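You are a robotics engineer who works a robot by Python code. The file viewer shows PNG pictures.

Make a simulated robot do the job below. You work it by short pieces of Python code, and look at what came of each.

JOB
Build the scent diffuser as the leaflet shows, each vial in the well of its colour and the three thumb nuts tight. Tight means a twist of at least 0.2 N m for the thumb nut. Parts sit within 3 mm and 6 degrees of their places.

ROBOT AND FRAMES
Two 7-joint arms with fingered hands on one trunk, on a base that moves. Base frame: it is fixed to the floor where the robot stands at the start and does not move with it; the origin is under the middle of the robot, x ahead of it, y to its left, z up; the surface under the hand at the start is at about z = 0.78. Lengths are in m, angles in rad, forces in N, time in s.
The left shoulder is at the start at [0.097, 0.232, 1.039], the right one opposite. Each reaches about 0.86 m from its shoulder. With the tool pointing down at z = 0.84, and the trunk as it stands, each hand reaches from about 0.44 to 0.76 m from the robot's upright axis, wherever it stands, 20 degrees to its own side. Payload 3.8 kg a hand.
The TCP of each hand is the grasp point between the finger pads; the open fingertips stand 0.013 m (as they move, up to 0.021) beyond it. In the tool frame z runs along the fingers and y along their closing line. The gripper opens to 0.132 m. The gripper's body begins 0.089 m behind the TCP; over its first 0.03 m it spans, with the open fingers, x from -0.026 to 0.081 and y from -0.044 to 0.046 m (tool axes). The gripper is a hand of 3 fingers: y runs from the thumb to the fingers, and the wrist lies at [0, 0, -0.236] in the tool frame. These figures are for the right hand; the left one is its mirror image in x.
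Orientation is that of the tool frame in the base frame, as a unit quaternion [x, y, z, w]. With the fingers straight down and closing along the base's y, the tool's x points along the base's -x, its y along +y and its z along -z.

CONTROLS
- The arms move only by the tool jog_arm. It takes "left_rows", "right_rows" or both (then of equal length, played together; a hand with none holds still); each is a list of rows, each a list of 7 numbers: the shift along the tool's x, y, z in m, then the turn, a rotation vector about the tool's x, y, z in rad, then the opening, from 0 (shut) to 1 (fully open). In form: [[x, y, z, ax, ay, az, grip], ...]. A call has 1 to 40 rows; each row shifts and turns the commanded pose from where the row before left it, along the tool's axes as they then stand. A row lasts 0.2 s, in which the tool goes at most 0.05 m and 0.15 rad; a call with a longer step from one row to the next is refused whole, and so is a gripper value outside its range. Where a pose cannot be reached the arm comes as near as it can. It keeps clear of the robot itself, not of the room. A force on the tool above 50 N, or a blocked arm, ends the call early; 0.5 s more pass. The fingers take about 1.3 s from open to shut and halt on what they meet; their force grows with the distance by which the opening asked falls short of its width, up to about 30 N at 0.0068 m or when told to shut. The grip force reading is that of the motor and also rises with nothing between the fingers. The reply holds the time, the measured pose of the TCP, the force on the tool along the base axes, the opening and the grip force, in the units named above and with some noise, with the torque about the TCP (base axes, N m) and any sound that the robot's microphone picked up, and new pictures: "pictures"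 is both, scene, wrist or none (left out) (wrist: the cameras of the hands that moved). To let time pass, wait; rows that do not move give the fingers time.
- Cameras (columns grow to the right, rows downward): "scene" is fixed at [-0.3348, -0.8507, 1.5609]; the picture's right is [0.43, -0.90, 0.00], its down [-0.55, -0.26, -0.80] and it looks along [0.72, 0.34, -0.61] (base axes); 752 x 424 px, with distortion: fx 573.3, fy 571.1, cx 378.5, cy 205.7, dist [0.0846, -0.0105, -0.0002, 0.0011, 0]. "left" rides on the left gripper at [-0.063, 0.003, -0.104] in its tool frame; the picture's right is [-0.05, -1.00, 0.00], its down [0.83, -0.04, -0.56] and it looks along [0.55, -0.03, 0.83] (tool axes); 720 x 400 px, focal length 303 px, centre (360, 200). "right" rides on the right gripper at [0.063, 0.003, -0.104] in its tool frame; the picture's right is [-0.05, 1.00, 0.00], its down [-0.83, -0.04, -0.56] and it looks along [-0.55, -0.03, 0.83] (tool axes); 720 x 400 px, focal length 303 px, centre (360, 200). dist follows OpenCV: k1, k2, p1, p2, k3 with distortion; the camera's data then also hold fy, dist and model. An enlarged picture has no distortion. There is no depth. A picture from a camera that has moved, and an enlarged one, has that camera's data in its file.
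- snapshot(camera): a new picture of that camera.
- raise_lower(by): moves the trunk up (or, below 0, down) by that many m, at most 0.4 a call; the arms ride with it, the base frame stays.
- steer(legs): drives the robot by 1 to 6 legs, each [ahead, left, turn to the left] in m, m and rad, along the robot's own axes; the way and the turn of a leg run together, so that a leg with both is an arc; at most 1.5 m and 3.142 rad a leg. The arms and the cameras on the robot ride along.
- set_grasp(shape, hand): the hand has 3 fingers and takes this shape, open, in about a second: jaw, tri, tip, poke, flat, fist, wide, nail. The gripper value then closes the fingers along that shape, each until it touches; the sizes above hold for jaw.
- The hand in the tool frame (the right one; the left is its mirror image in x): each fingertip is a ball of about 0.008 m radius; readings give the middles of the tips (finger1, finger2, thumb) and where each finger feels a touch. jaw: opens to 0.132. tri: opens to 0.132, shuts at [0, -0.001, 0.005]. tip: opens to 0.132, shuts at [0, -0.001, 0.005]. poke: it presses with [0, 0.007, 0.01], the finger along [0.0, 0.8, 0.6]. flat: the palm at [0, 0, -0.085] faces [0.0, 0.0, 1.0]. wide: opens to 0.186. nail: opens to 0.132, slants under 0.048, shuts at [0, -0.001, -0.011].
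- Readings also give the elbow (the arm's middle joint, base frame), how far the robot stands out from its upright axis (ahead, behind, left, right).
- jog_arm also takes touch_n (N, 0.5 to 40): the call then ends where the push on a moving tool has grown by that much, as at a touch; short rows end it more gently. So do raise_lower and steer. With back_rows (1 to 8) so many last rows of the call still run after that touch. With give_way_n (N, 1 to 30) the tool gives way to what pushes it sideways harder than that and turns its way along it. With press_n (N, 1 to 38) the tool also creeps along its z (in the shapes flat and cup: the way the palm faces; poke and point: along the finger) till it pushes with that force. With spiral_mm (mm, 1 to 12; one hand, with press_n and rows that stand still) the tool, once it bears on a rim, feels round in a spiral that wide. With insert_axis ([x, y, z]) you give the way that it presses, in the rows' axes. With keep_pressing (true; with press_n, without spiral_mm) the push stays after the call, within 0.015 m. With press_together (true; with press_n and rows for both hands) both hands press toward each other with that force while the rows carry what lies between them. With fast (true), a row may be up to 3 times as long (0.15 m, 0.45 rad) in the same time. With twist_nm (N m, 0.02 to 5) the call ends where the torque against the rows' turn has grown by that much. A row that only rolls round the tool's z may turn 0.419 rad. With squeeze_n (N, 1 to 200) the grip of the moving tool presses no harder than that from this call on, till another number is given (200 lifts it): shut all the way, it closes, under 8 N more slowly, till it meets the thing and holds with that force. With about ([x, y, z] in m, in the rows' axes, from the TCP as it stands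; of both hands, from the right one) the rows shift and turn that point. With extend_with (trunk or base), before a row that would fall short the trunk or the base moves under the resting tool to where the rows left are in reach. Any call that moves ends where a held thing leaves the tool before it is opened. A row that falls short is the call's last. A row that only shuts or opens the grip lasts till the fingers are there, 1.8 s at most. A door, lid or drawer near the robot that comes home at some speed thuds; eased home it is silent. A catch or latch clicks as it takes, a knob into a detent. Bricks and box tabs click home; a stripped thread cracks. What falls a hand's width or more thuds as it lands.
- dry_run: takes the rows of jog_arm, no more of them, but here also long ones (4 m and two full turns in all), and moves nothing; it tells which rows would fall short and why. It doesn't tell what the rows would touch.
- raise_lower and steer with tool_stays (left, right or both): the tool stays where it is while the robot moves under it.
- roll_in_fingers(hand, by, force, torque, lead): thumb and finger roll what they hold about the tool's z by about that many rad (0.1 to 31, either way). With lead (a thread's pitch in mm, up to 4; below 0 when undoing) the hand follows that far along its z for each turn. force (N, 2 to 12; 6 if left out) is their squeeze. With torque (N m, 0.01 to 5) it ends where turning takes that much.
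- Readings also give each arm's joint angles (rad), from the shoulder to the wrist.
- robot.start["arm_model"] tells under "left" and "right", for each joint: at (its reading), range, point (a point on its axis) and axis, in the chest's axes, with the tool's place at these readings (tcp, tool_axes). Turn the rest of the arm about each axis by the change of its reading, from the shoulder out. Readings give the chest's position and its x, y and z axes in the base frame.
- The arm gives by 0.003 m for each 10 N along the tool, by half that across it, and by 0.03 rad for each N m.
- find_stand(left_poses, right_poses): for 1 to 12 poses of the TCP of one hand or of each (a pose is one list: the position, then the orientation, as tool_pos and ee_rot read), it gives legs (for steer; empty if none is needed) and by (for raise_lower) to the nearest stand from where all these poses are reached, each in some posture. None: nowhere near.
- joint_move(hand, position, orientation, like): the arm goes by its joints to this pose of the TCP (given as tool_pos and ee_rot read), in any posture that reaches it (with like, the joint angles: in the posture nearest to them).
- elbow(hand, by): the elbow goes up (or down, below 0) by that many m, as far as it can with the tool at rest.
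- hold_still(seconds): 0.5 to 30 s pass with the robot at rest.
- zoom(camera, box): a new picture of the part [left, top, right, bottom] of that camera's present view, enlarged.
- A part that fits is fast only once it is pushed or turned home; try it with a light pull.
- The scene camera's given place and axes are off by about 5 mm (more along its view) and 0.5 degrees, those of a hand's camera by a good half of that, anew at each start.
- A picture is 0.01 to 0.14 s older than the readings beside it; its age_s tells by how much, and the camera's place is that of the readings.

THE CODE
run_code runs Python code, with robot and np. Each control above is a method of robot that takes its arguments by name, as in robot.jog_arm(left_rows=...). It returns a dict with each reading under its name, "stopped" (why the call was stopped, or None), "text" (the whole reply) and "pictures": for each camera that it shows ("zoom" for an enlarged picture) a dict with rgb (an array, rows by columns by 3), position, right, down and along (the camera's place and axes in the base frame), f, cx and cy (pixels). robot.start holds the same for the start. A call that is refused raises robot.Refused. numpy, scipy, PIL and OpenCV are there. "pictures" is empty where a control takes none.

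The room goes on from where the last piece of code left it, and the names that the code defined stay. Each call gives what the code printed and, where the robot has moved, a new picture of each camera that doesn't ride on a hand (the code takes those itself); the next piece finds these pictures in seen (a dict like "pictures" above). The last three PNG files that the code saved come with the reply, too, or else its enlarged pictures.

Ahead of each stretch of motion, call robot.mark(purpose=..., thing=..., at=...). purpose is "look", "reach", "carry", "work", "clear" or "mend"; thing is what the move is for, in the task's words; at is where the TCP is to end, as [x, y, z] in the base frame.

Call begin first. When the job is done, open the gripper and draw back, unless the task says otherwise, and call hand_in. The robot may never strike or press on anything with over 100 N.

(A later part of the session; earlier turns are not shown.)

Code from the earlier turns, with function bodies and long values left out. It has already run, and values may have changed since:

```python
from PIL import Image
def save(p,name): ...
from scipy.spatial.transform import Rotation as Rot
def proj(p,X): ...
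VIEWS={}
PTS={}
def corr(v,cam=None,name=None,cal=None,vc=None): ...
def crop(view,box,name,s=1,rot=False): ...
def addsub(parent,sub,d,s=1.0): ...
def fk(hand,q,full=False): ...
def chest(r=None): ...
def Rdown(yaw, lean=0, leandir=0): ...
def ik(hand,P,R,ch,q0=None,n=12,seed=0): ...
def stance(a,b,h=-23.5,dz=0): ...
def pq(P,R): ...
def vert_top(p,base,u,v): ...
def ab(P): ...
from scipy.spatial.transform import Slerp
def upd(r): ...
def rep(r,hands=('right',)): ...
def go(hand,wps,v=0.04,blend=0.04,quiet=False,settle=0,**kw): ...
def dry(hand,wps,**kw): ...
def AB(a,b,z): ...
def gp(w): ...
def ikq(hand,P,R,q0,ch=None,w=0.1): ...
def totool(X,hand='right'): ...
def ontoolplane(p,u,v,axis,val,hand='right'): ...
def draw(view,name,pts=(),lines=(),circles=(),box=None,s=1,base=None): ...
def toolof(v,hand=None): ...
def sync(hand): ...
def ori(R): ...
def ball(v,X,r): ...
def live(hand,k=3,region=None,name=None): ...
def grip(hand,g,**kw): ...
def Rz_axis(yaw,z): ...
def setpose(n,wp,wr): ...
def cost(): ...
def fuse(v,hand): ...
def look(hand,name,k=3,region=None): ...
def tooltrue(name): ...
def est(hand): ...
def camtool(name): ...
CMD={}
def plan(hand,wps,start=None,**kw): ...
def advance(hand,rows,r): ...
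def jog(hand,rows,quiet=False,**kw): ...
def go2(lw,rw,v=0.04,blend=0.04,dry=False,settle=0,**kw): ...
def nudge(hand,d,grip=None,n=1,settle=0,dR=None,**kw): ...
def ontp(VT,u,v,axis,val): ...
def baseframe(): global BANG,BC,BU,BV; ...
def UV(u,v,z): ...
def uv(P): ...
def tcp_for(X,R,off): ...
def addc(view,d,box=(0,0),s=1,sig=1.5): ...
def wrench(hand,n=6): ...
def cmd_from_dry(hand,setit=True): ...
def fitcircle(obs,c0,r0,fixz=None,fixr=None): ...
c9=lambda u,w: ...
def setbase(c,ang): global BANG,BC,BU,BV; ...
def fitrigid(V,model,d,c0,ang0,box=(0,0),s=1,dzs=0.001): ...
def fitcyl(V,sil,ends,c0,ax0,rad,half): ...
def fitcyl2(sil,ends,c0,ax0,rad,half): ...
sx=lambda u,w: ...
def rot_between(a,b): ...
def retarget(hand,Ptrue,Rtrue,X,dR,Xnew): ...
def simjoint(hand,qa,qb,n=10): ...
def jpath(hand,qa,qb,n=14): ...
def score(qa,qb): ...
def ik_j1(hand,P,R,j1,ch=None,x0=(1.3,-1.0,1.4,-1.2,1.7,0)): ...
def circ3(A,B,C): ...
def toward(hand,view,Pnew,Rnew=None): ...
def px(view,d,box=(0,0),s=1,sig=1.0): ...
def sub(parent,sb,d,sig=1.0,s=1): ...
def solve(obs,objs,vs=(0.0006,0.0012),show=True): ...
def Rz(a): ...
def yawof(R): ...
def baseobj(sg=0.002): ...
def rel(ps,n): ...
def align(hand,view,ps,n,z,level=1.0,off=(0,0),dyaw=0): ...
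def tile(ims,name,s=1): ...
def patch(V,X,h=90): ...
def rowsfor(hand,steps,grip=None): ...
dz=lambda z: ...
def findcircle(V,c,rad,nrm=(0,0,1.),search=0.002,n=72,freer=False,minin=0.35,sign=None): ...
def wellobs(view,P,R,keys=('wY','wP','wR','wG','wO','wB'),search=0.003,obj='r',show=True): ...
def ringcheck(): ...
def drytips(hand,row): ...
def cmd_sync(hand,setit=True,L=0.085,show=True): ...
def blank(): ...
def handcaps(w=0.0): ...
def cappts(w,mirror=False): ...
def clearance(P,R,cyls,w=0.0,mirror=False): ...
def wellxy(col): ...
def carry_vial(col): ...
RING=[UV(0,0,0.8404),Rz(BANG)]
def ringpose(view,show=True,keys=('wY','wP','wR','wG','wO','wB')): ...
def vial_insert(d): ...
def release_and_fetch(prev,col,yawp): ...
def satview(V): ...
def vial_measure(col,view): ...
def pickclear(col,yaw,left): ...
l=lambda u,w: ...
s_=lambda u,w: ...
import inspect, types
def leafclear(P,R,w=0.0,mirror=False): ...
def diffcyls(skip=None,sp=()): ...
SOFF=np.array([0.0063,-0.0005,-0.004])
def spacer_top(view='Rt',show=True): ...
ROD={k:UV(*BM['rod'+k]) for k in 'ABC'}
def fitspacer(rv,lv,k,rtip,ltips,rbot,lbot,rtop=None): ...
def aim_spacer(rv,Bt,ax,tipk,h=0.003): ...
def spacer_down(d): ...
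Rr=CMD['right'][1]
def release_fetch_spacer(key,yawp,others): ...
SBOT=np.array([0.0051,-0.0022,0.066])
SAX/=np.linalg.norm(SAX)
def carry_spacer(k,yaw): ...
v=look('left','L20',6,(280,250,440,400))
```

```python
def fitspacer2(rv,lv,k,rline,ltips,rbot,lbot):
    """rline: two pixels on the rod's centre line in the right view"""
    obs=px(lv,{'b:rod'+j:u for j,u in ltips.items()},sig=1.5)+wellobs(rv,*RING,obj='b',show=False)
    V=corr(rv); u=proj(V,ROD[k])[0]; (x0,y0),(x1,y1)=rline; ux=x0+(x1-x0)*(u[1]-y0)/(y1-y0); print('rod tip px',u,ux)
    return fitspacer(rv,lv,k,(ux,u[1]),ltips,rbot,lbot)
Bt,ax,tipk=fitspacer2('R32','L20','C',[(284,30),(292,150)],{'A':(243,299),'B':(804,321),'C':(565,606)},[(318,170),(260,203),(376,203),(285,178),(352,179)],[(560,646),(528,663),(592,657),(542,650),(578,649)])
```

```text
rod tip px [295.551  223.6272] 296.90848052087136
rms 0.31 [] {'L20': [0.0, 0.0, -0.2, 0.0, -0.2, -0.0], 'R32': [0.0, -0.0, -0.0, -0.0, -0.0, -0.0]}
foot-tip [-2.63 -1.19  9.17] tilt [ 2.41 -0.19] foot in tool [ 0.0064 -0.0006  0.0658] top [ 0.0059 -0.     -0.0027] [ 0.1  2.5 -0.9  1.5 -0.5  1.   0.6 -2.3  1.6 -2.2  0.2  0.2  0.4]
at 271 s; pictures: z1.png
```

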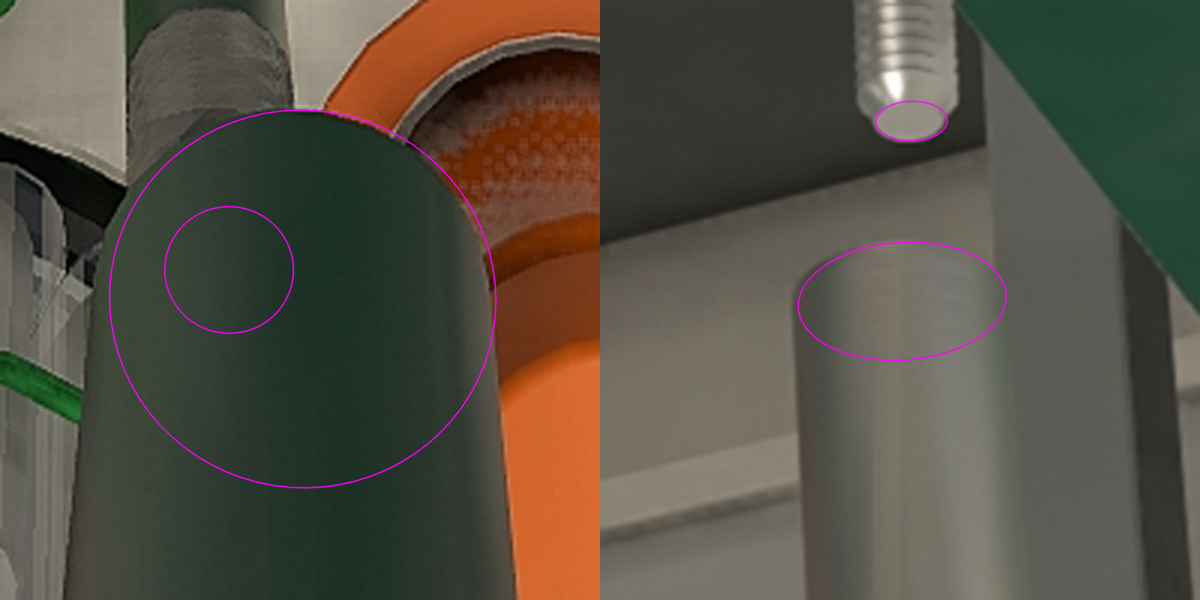

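```python
Pn,Rn=aim_spacer('R32',Bt,ax,tipk); print(Pn-CMD['right'][0],ori(Rn))
r=go('right',[(Pn,Rn,None,0.004)],settle=2); print(r.get('right_touch'))
v=look('right','R33',6,(320,80,400,210)); a=v['rgb']
v=look('left','L21',6,(340,300,410,400)); b=v['rgb']
Image.fromarray(np.hstack([a[:600],b[:600]])).resize((1350,900),Image.LANCZOS).save('z1.png')
```

```text
[-0.0001  0.0014 -0.0061] yaw 165.01 z [-0.0074  0.0099 -0.9999]
stopped: None | t 271.7
 right P [ 0.3111 -0.3833  0.9975] yaw 164.9 zaxis [-0.006  0.011 -1.   ] F [-0.9, -0.4, 0.6] T [0.0, 0.01, -0.02] gap 0.0035 gf 0.6 q [2.4, 1.53, -1.3, 2.03, -1.05, 1.78, 0.96]
 note: right joints allow a turn about the tool's z of: [2.094, -4.014]
[[0.0088, 0.0054, 0.0061], None, [0.0029, -0.005, 0.0055]]
at 272 s; pictures: scene, z1.png
```

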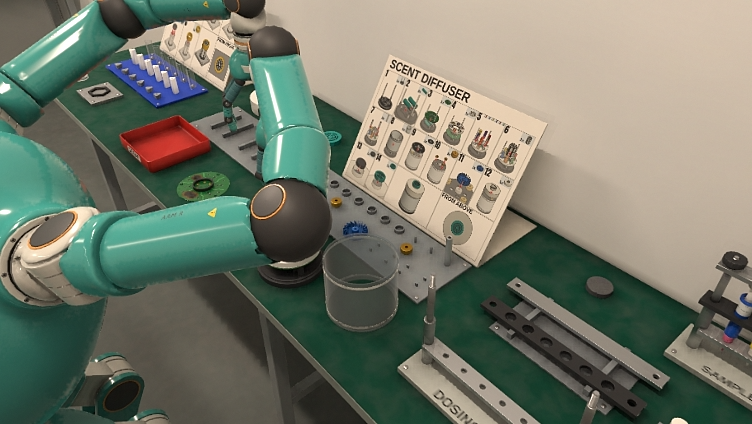

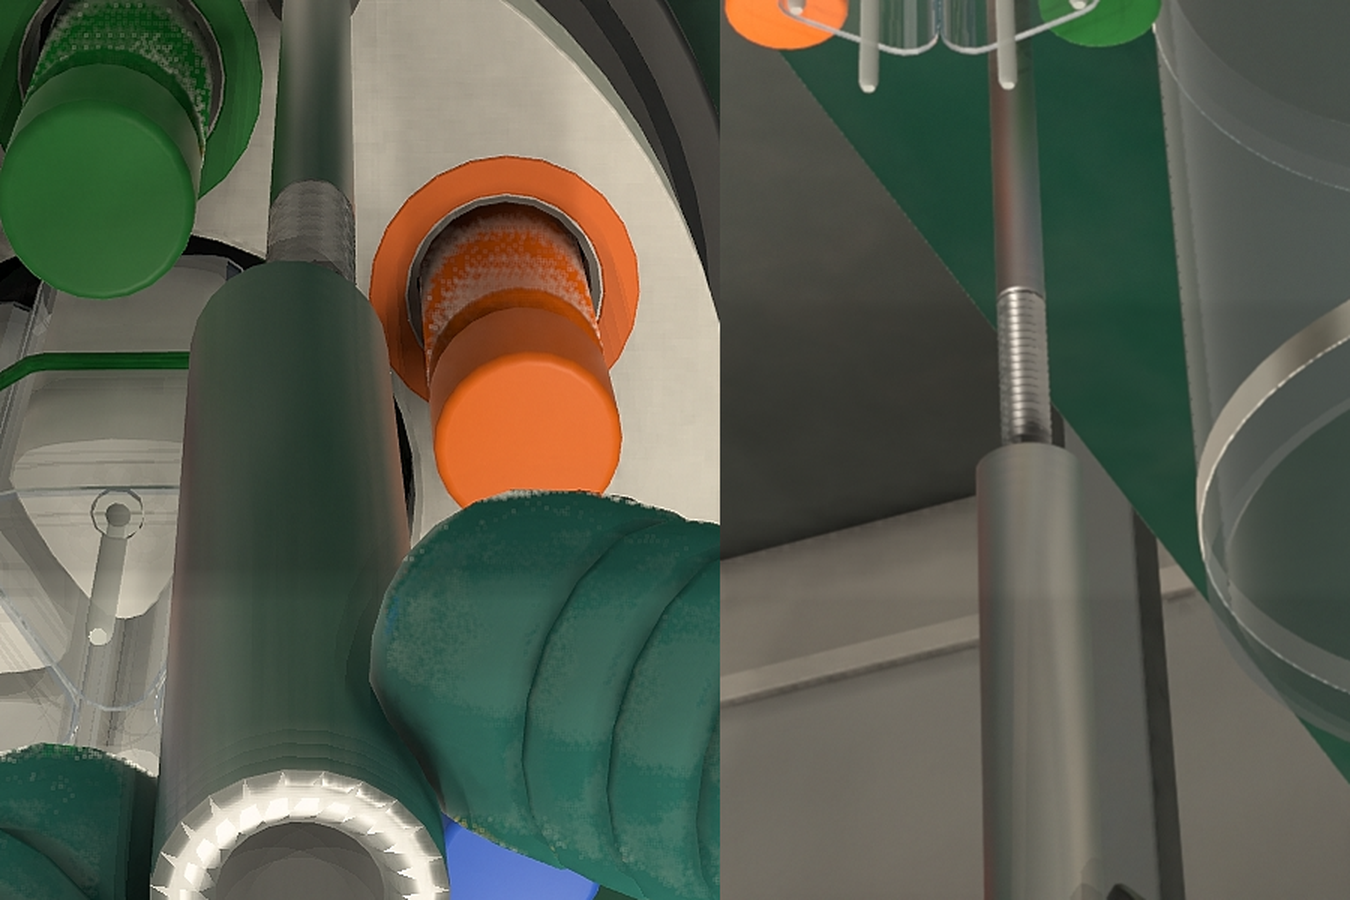

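```python
v=look('right','R33',6,(300,80,420,210))
v=look('left','L21',6,(280,250,440,400))
crop('R33',(220,100,440,300),'z2.png',4); crop('L21',(490,520,650,680),'z3.png',5)
```

```text
at 272 s; pictures: z2.png, z3.png
```

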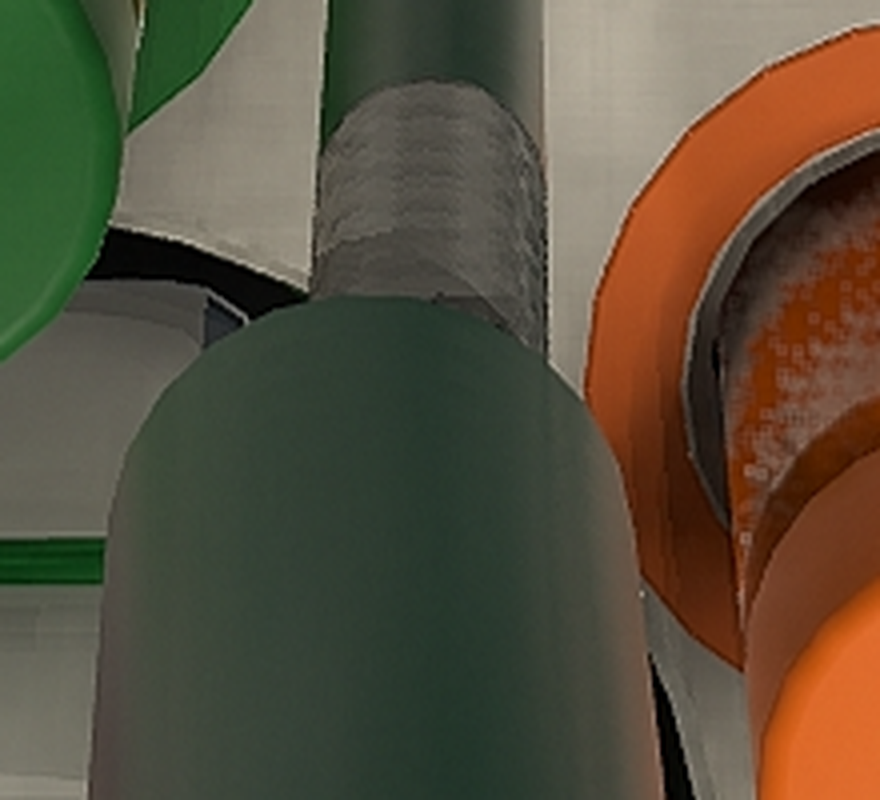

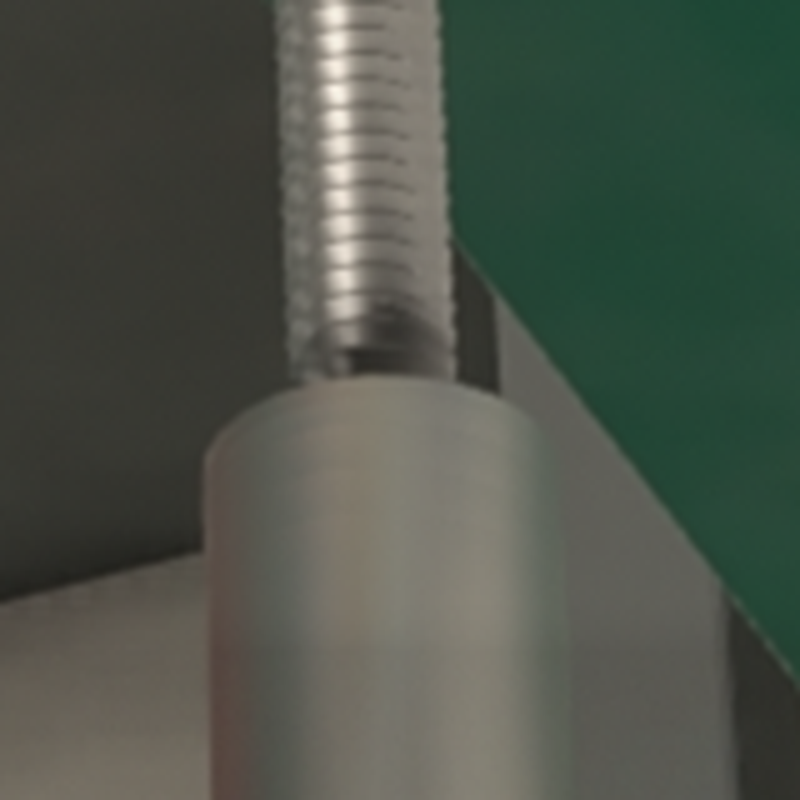

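```python
def cp(pts,box,s): return [((u+.5)/s-.5+box[0],(w+.5)/s-.5+box[1]) for u,w in pts]
rb=cp([(375,295),(240,328),(150,410),(510,332),(598,420)],(220,100),4); lb=cp([(385,373),(270,397),(208,450),(490,393),(548,432)],(490,520),5)
Bt,ax,tipk=fitspacer2('R33','L21','C',cp([(437,20),(430,280)],(220,100),4),{'A':(243,299),'B':(804,321),'C':(565,606)},rb,lb)
```

```text
rod tip px [320.9399 203.0203] 326.22589496047823
rms 0.31 [] {'L21': [-0.1, 0.1, -0.1, -0.0, -0.1, -0.2], 'R33': [0.2, -0.1, 0.0, -0.1, -0.2, -0.1]}
foot-tip [1.93 1.78 2.75] tilt [-0.96 -0.27] foot in tool [ 0.0061 -0.0015  0.0661] top [ 0.0061  0.0001 -0.0024] [-0.4 -0.1  0.4  0.1  0.5 -0.  -0.3  0.9 -0.1  1.1 -0.  -0.   0.9]
at 272 s; pictures: z1.png
```

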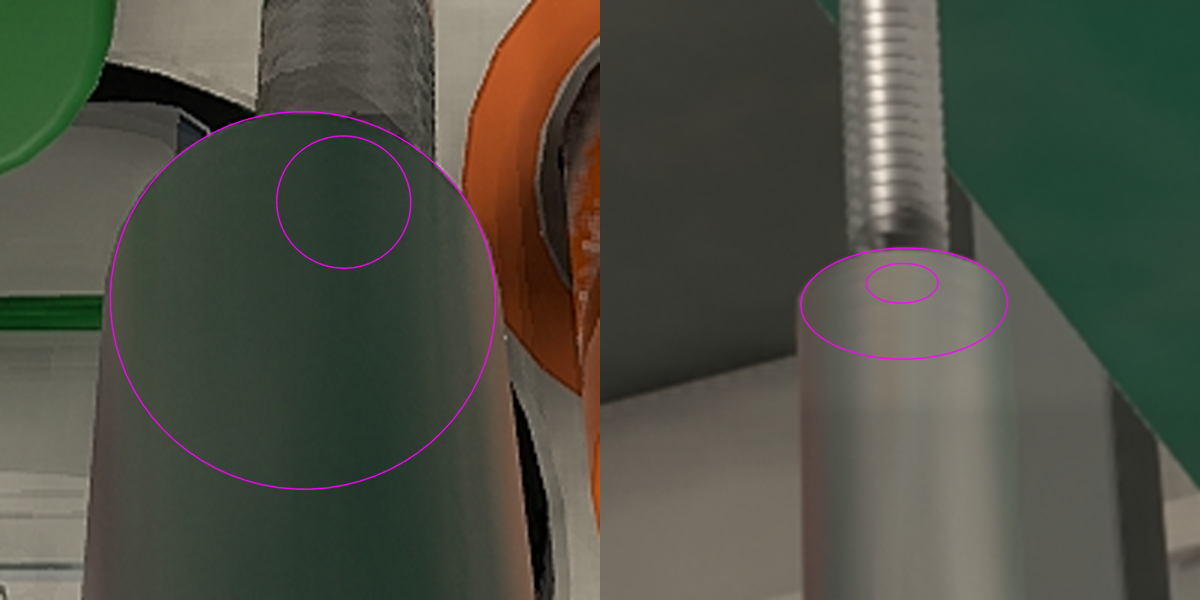

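```python
r=jog('right',rowsfor('right',[np.array([-0.001,-0.0009,0]),np.array([-0.0008,-0.0008,-0.0003]),dz(-0.0005),dz(-0.001),dz(-0.0015),dz(-0.002),dz(-0.002),dz(-0.003)]),touch_n=2.5); print(r.get('right_touch'))
v=look('right','R33',6,(320,80,400,210)); a=v['rgb']
v=look('left','L21',6,(340,270,410,400)); b=v['rgb']
Image.fromarray(np.hstack([a,b])).save('z1.png')
```

```text
stopped: None | t 273.8
 right P [ 0.3084 -0.3849  0.9866] yaw 164.9 zaxis [-0.006  0.011 -1.   ] F [0.2, -0.2, 0.0] T [-0.02, -0.01, -0.02] gap 0.0051 gf 0.5 q [2.38, 1.54, -1.31, 2.06, -1.07, 1.76, 0.96]
 note: right joints allow a turn about the tool's z of: [2.094, -4.014]
[[0.009, 0.0057, 0.0056], None, [0.0032, -0.0051, 0.0045]]
at 274 s; pictures: scene, z1.png
```

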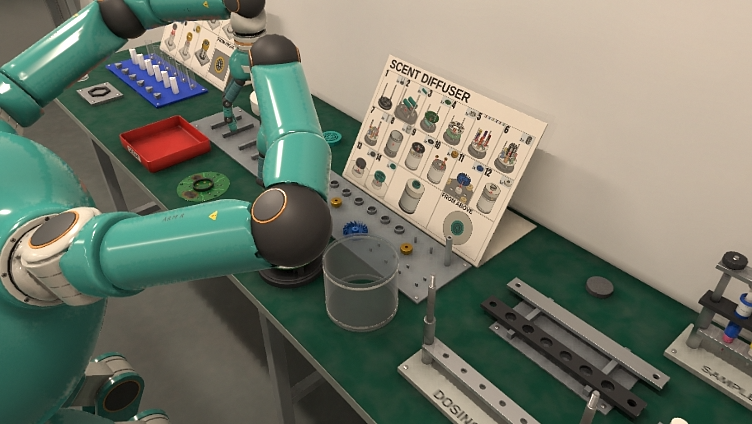

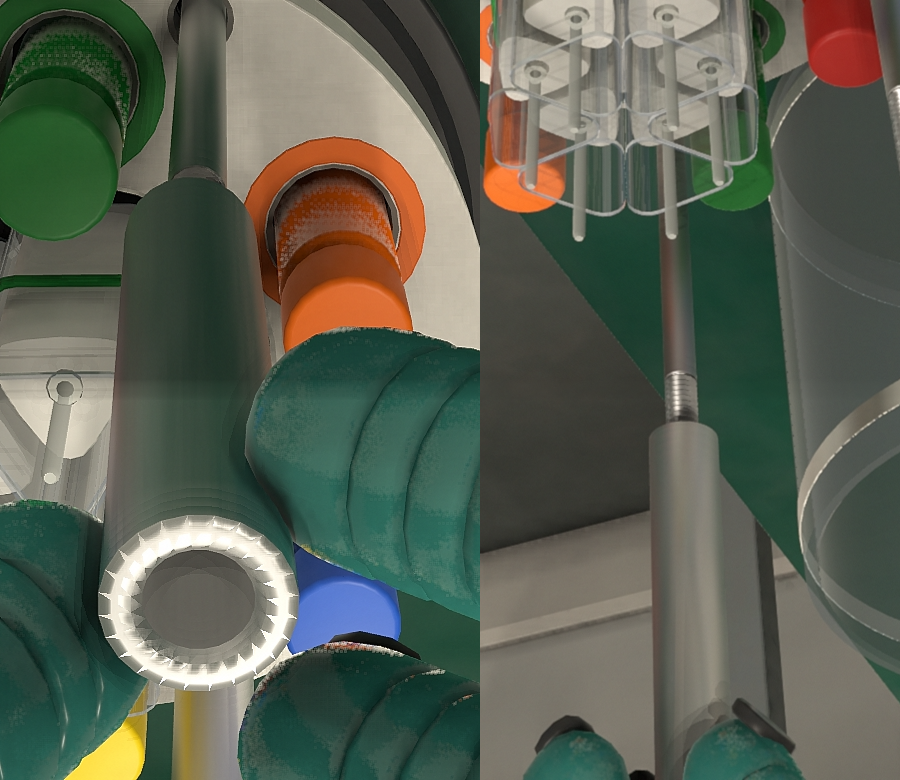

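```python
z=est('right')[0][2]; print(z)
n=int((z-0.9125)/0.005); rest=z-0.9125-n*0.005
r=jog('right',rowsfor('right',[dz(-0.005)]*n+[dz(-rest-0.0005)]+[dz(-0.003)]+[dz(-0.002)]*2),touch_n=2.5); print(est('right')[0],r.get('right_touch'))
v=look('left','L21',6,(280,210,440,360)); save(v,'z2.png')
v=look('right','R33',5,(280,70,440,230)); save(v,'z1.png')
for yaw in range(60,300,15):
    R=Rdown(yaw); P=np.array([*ROD['B'][:2],0.908])-R.apply(SOFF); print(yaw,'%.4f'%clearance(P,R,diffcyls('B','AC'),0.001),end=' | ')
```

```text
0.9873431227056252
stopped: stopped in row 10 (right hand): the force on the tool changed by as much as was asked; the commanded pose now lies on the row's line, as far along as the tool got | t 276.2
 right P [ 0.3081 -0.3867  0.9483] yaw 164.9 zaxis [-0.006  0.008 -1.   ] F [0.5, 0.0, -0.4] T [0.02, -0.02, -0.02] gap 0.0049 gf 1.0 q [2.3, 1.56, -1.32, 2.13, -1.13, 1.68, 0.97]
 note: right joints allow a turn about the tool's z of: [2.094, -4.014] / stopped in row 10 (right hand): the force on the tool changed by as much as was asked; the commanded pose now lies on the row's line, as far along as the tool got
[ 0.3089 -0.3858  0.9495] [[0.0083, 0.0044, 0.0061], None, [0.0022, -0.0064, 0.0046]]
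60 0.0150 | 75 0.0141 | 90 0.0109 | 105 0.0066 | 120 0.0033 | 135 -0.0011 | 150 -0.0030 | 165 -0.0020 | 180 -0.0043 | 195 -0.0062 | 210 -0.0045 | 225 -0.0021 | 240 0.0011 | 255 0.0065 | 270 0.0101 | 285 0.0065 |
at 276 s; pictures: scene, z2.png, z1.png
```

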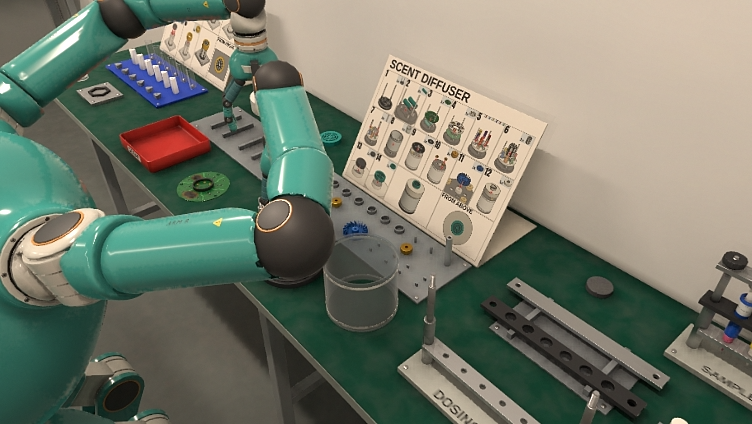

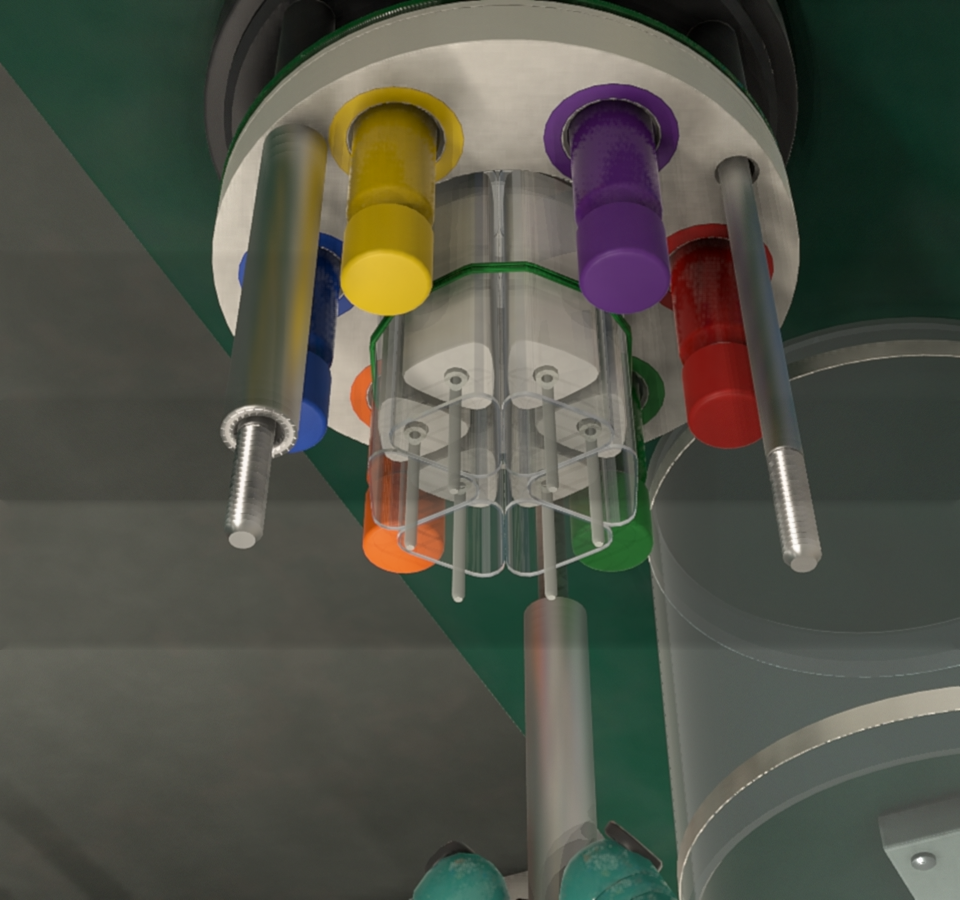

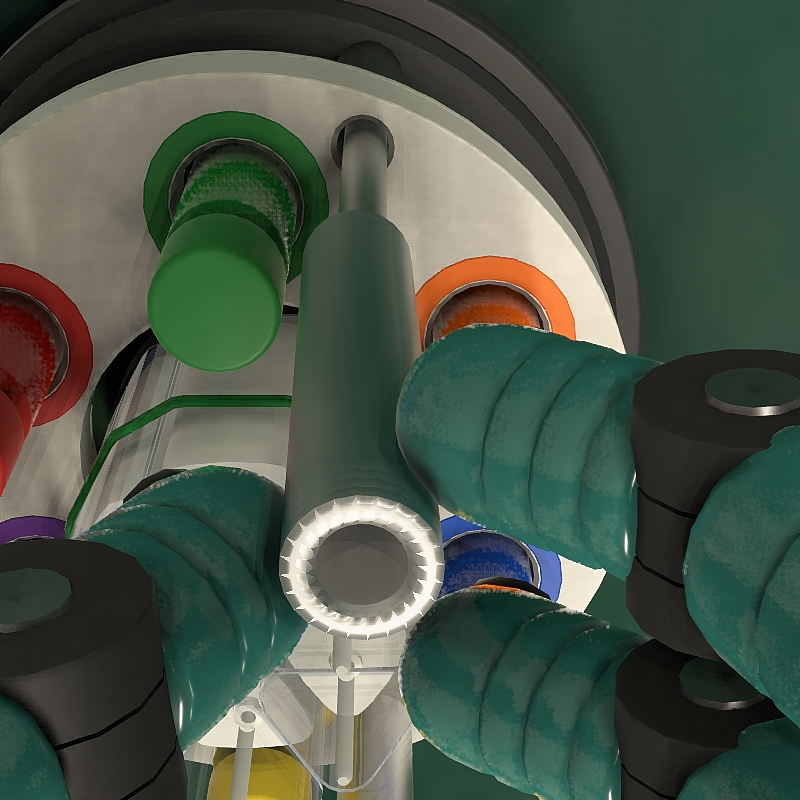

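```python
cmd_sync('right'); z=est('right')[0][2]
n=int((z-0.9125)/0.005); rest=z-0.9125-n*0.005
r=jog('right',rowsfor('right',[dz(-0.005)]*n+[dz(-rest-0.0005)]+[dz(-0.003)]+[dz(-0.002)]*2),touch_n=3.5); print(est('right')[0],r.get('right_touch'))
v=look('right','R33',5,(280,70,440,230)); save(v,'z1.png')
```

```text
cmd [ 0.3086 -0.3853  0.9484] yaw 165.11 z [-0.0058  0.0106 -0.9999] n 13 res 0.29 | was [ 0.3089 -0.3858  0.9495] yaw 164.91 z [-0.0061  0.0085 -0.9999]
stopped: None | t 278.8
 right P [ 0.3071 -0.3861  0.9056] yaw 164.9 zaxis [-0.003  0.01  -1.   ] F [2.1, 0.0, 0.6] T [0.0, -0.06, 0.04] gap 0.0053 gf 0.6 q [2.2, 1.57, -1.35, 2.19, -1.22, 1.58, 0.98]
 note: right joints allow a turn about the tool's z of: [1.92, -4.014]
[ 0.3075 -0.3853  0.9053] [[0.0088, 0.0029, 0.0065], None, [0.003, -0.0065, 0.0032]]
at 279 s; pictures: scene, z1.png
```

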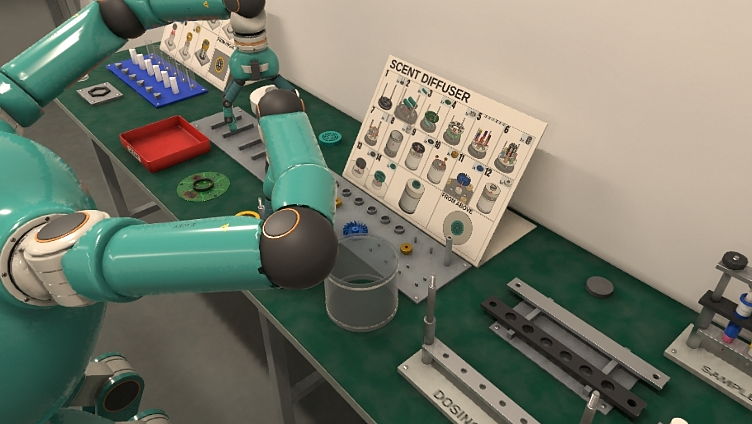

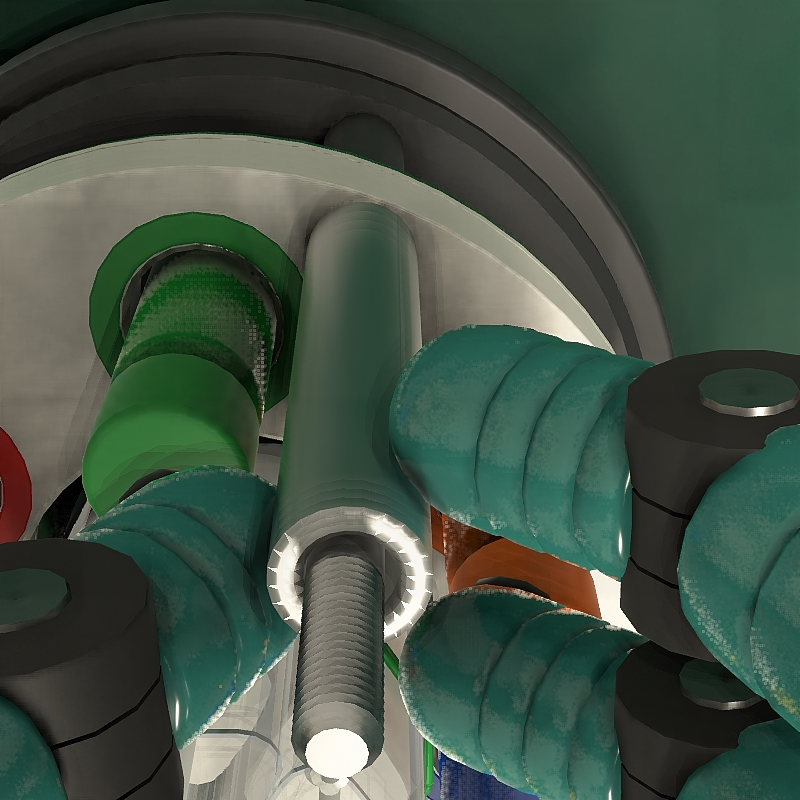

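```python
src=inspect.getsource(release_fetch_spacer).replace("[gp(.005)]]*2","[gp(.004)]]*2"); exec(src)
ok=release_fetch_spacer('sp3',220,[])
```

```text
leaflet 0.06095478460968102
top in tool [ 0.0065 -0.0001 -0.0033] 0.81 tips [[0.0122, 0.0167, 0.006], [-0.0113, 0.018, 0.0052], [-0.0001, -0.0175, 0.0043]]
grip 0.0076 2.8 [[0.0122, 0.011, 0.0052], [-0.0119, 0.0088, 0.0035], [-0.0003, -0.012, 0.0033]] [[0.0087, 0.0044, 0.005], None, [0.003, -0.0039, 0.0031]]
at 286 s; pictures: scene, z1.png
```

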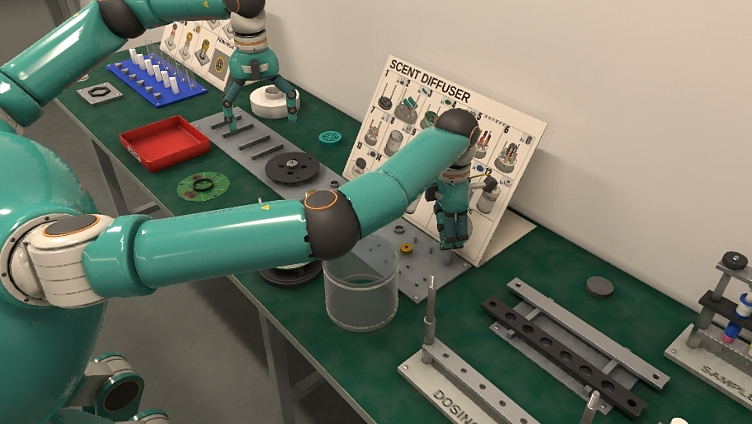

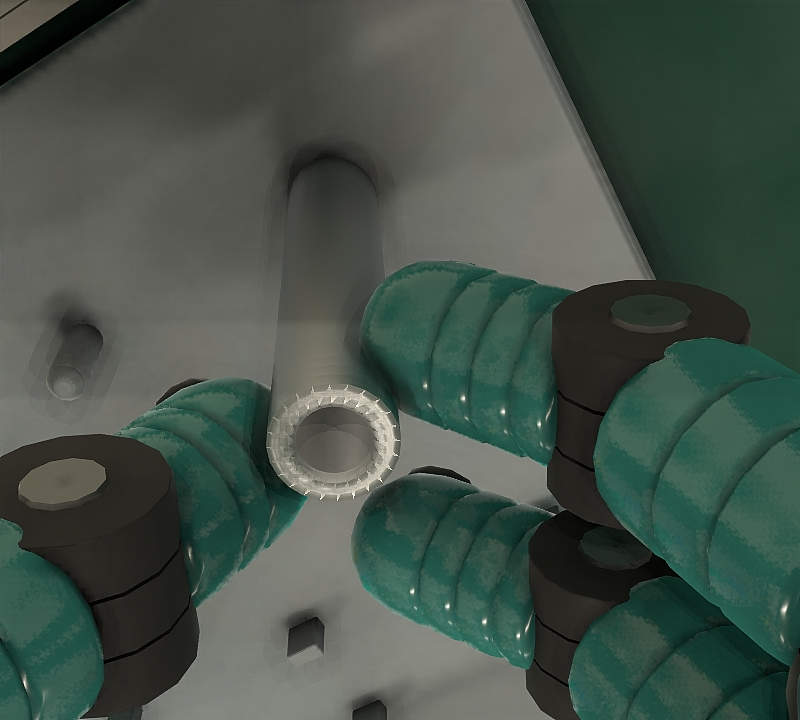

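```python
SBOT=np.array([0.0062,-0.001,0.0655]); SAX=np.array([0,-0.0008,0.0684]); SAX/=np.linalg.norm(SAX)
carry_spacer('B',263)
v=look('right','R32',6,(300,80,420,210)); a=v['rgb']
v=look('left','L20',6,(280,230,440,380)); save(v,'z3.png')
crop('R32',(220,90,440,290),'z1.png',4); crop('L20',(730,390,890,550),'z2.png',5)
```

```text
stopped: None | t 289.5
 right P [ 0.3835 -0.3643  1.0037] yaw 262.8 zaxis [-0.003 -0.01  -1.   ] F [0.0, 0.0, -0.2] T [-0.01, -0.02, 0.0] gap 0.0069 gf 3.0 q [2.36, 1.29, -1.26, 1.8, -1.15, 1.82, -0.74]
 note: right joints allow a turn about the tool's z of: [3.84, -2.269]
[[0.0127, 0.0116, 0.0056], [-0.0125, 0.0104, 0.0041], [0.0006, -0.0119, 0.0035]] [[0.0097, 0.0043, 0.0043], None, [0.0027, -0.0047, 0.0038]]
at 290 s; pictures: scene, z3.png, z1.png, z2.png
```

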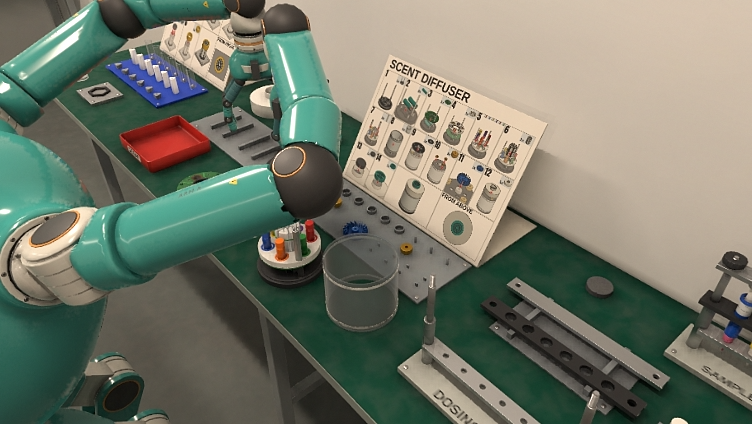

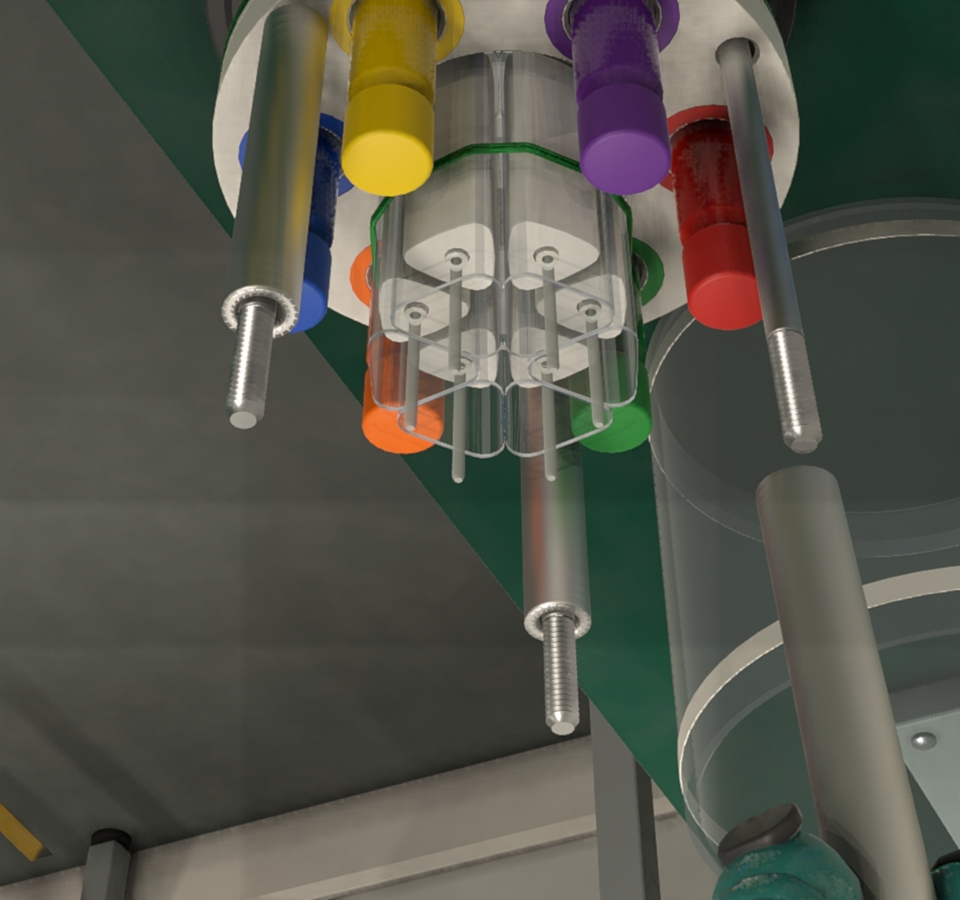

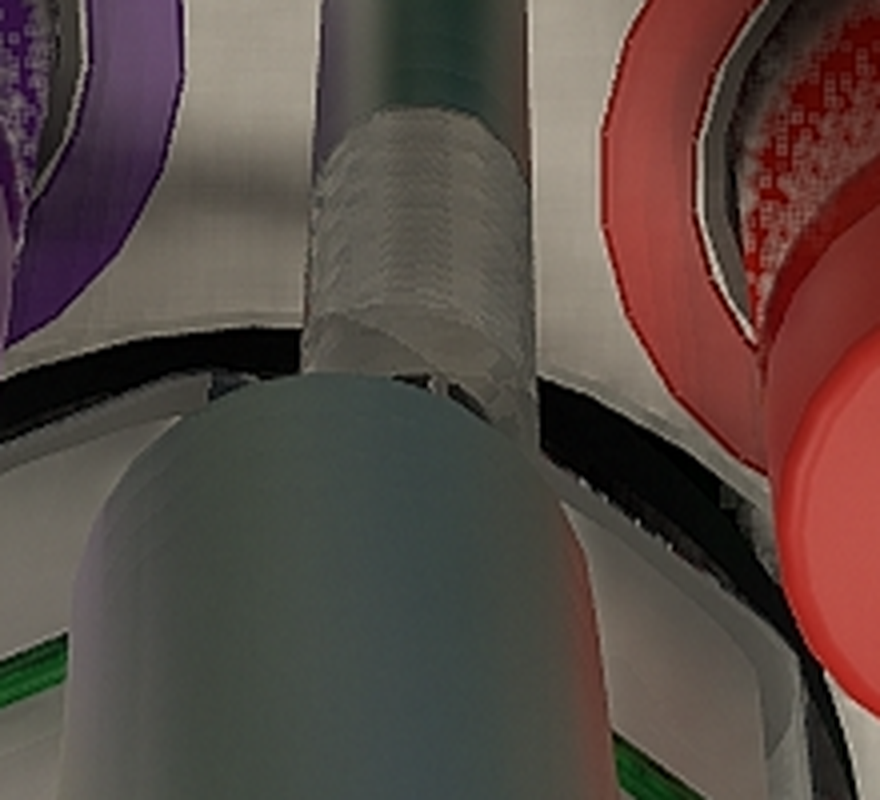

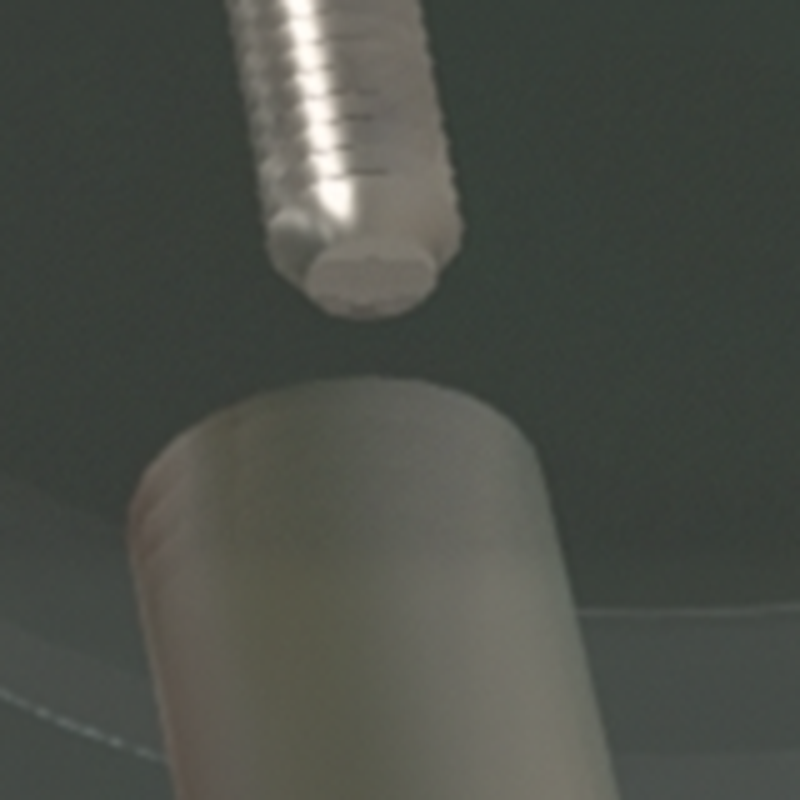

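```python
rb=cp([(340,372),(205,402),(108,495),(470,405),(560,497)],(220,90),4); lb=cp([(370,376),(240,402),(145,470),(470,393),(528,435)],(730,390),5)
Bt,ax,tipk=fitspacer2('R32','L20','B',cp([(423,20),(419,340)],(220,90),4),{'A':(243,421),'B':cp([(371,279)],(730,390),5)[0],'C':(562,728)},rb,lb)
```

```text
rod tip px [313.5886 204.6826] 323.99928040011594
rms 0.42 [] {'L20': [0.3, -0.1, -0.4, -0.0, -0.4, 0.2], 'R32': [-0.1, 0.3, 0.0, 0.2, 0.1, -0.1]}
foot-tip [-0.88  2.11  8.42] tilt [ 1.14 -1.6 ] foot in tool [ 0.0054 -0.0024  0.0658] top [ 0.0069  0.0001 -0.0027] [-0.2  0.2  0.4  0.6  0.6 -0.7 -0.3  1.6 -0.1  0.3  0.   0.1  0.5]
at 290 s; pictures: z1.png
```

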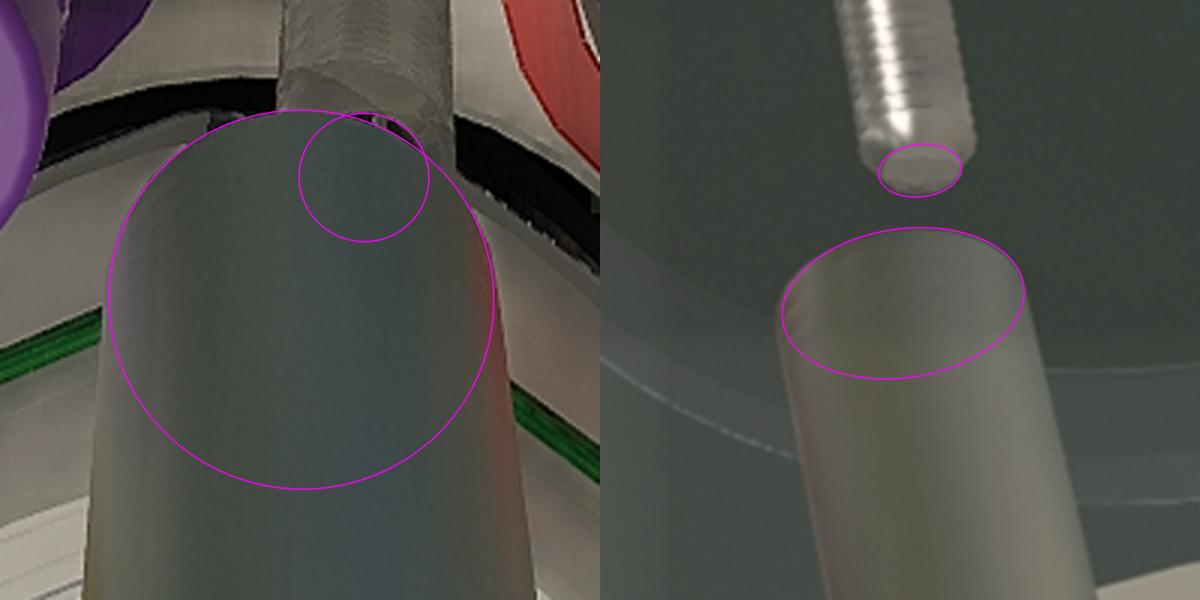

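```python
Pn,Rn=aim_spacer('R32',Bt,ax,tipk,h=0.0035); print(Pn-CMD['right'][0],ori(Rn))
r=go('right',[(Pn,Rn,None,0.002)],settle=2); print(r.get('right_touch'))
v=look('right','R33',6,(300,80,420,210))
v=look('left','L21',6,(280,230,440,380))
crop('R33',(220,90,440,290),'z1.png',4); crop('L21',(730,370,890,530),'z2.png',5)
```

```text
[-0.0004 -0.0003 -0.005 ] yaw 262.97 z [ 0.0184 -0.0396 -0.999 ]
stopped: None | t 290.8
 right P [ 0.383  -0.3646  0.9979] yaw 263.2 zaxis [ 0.022 -0.041 -0.999] F [0.1, -0.1, -0.3] T [0.04, 0.03, 0.0] gap 0.0069 gf 2.3 q [2.39, 1.3, -1.3, 1.84, -1.17, 1.8, -0.73]
 note: right joints allow a turn about the tool's z of: [3.84, -2.269]
[[0.008, 0.0042, 0.0049], None, [0.0036, -0.0048, 0.0042]]
at 291 s; pictures: scene, z1.png, z2.png
```

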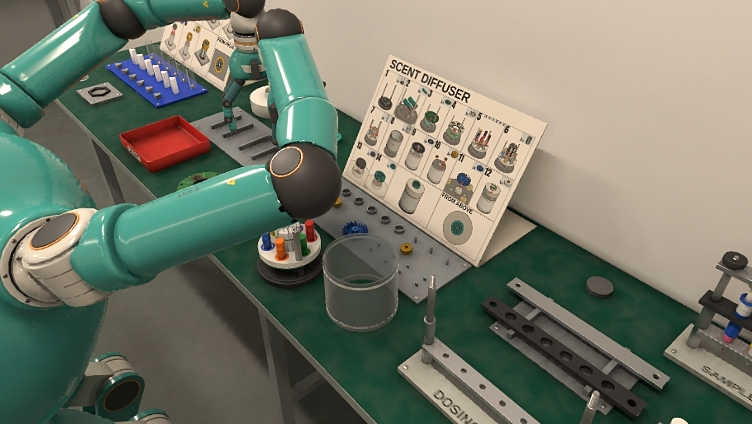

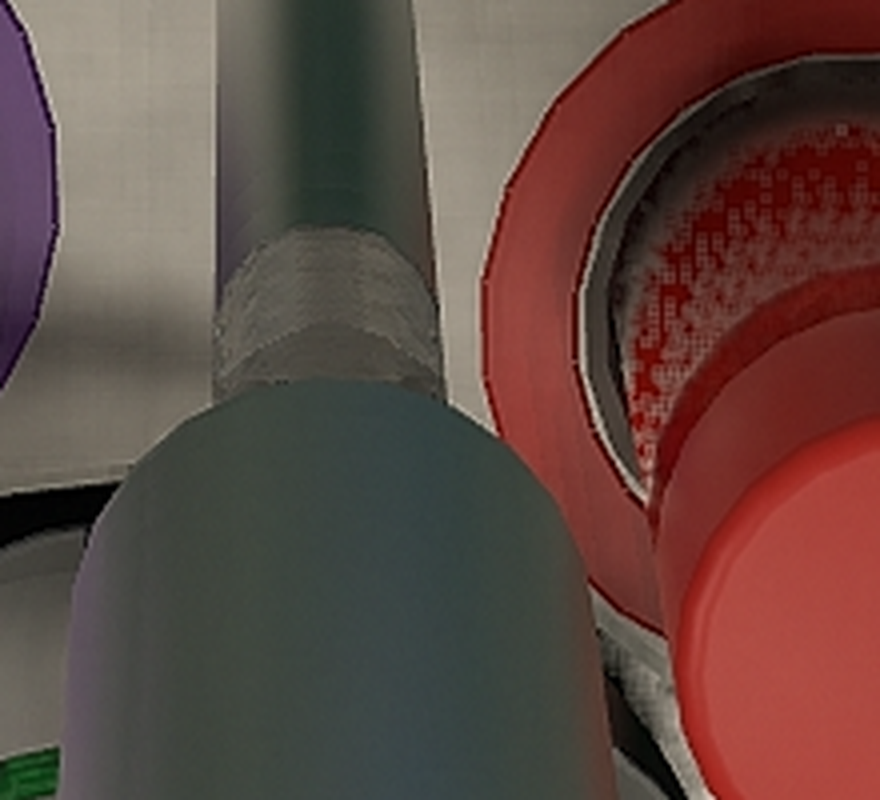

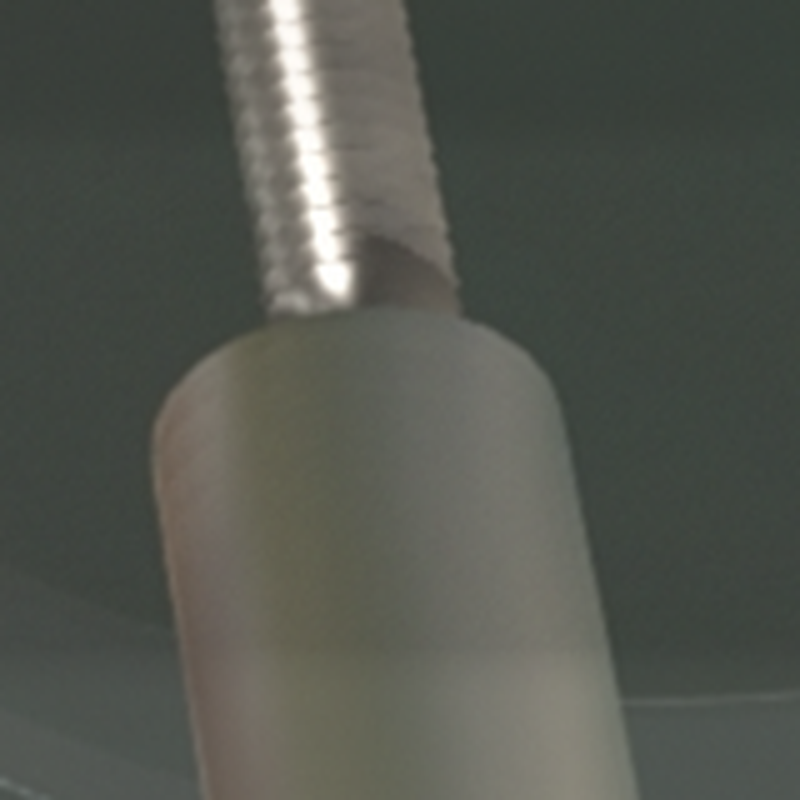

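```python
r=jog('right',rowsfor('right',[np.array([0.0005,-0.0002,-0.0005]),dz(-0.001),dz(-0.0015),dz(-0.002),dz(-0.002),dz(-0.003),dz(-0.004)]),touch_n=3,quiet=True)
v=look('right','Rt',4,(270,70,470,250)); V=corr('Rt'); P,R=tooltrue('Rt')
f=findcircle(V,P+R.apply([0.0069,0,-0.0027]),0.006,search=0.003,minin=0.3); o=R.inv().apply(f[0]-P); print(r['stopped'],o,f[2],P)
if r['stopped'] is None and f[2]>0.55 and abs(o[0]-0.0069)<0.0015:
    z=P[2]; n=int((z-0.9125)/0.005); rest=z-0.9125-n*0.005
    r=jog('right',rowsfor('right',[dz(-0.005)]*n+[dz(-rest-0.0005)]+[dz(-0.003)]+[dz(-0.002)]*2),touch_n=3.5); print(est('right')[0],r.get('right_touch'))
v=look('right','R33',5,(280,70,440,230)); save(v,'z1.png')
v=look('left','L21',5,(280,200,520,400)); save(v,'z2.png')
```

```text
None [ 0.0069  0.0002 -0.0027] 0.6666666666666666 [ 0.3837 -0.3646  0.9834]
stopped: None | t 296.6
 right P [ 0.3826 -0.3647  0.9038] yaw 263.1 zaxis [ 0.022 -0.039 -0.999] F [-0.2, 0.8, -0.7] T [0.04, -0.02, -0.02] gap 0.007 gf 3.4 q [2.21, 1.32, -1.35, 1.99, -1.32, 1.61, -0.68]
 note: right joints allow a turn about the tool's z of: [3.665, -2.269]
[ 0.383  -0.3649  0.9048] [[0.0096, 0.0053, 0.0051], None, [0.0027, -0.0055, 0.0041]]
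at 297 s; pictures: scene, z1.png, z2.png
```

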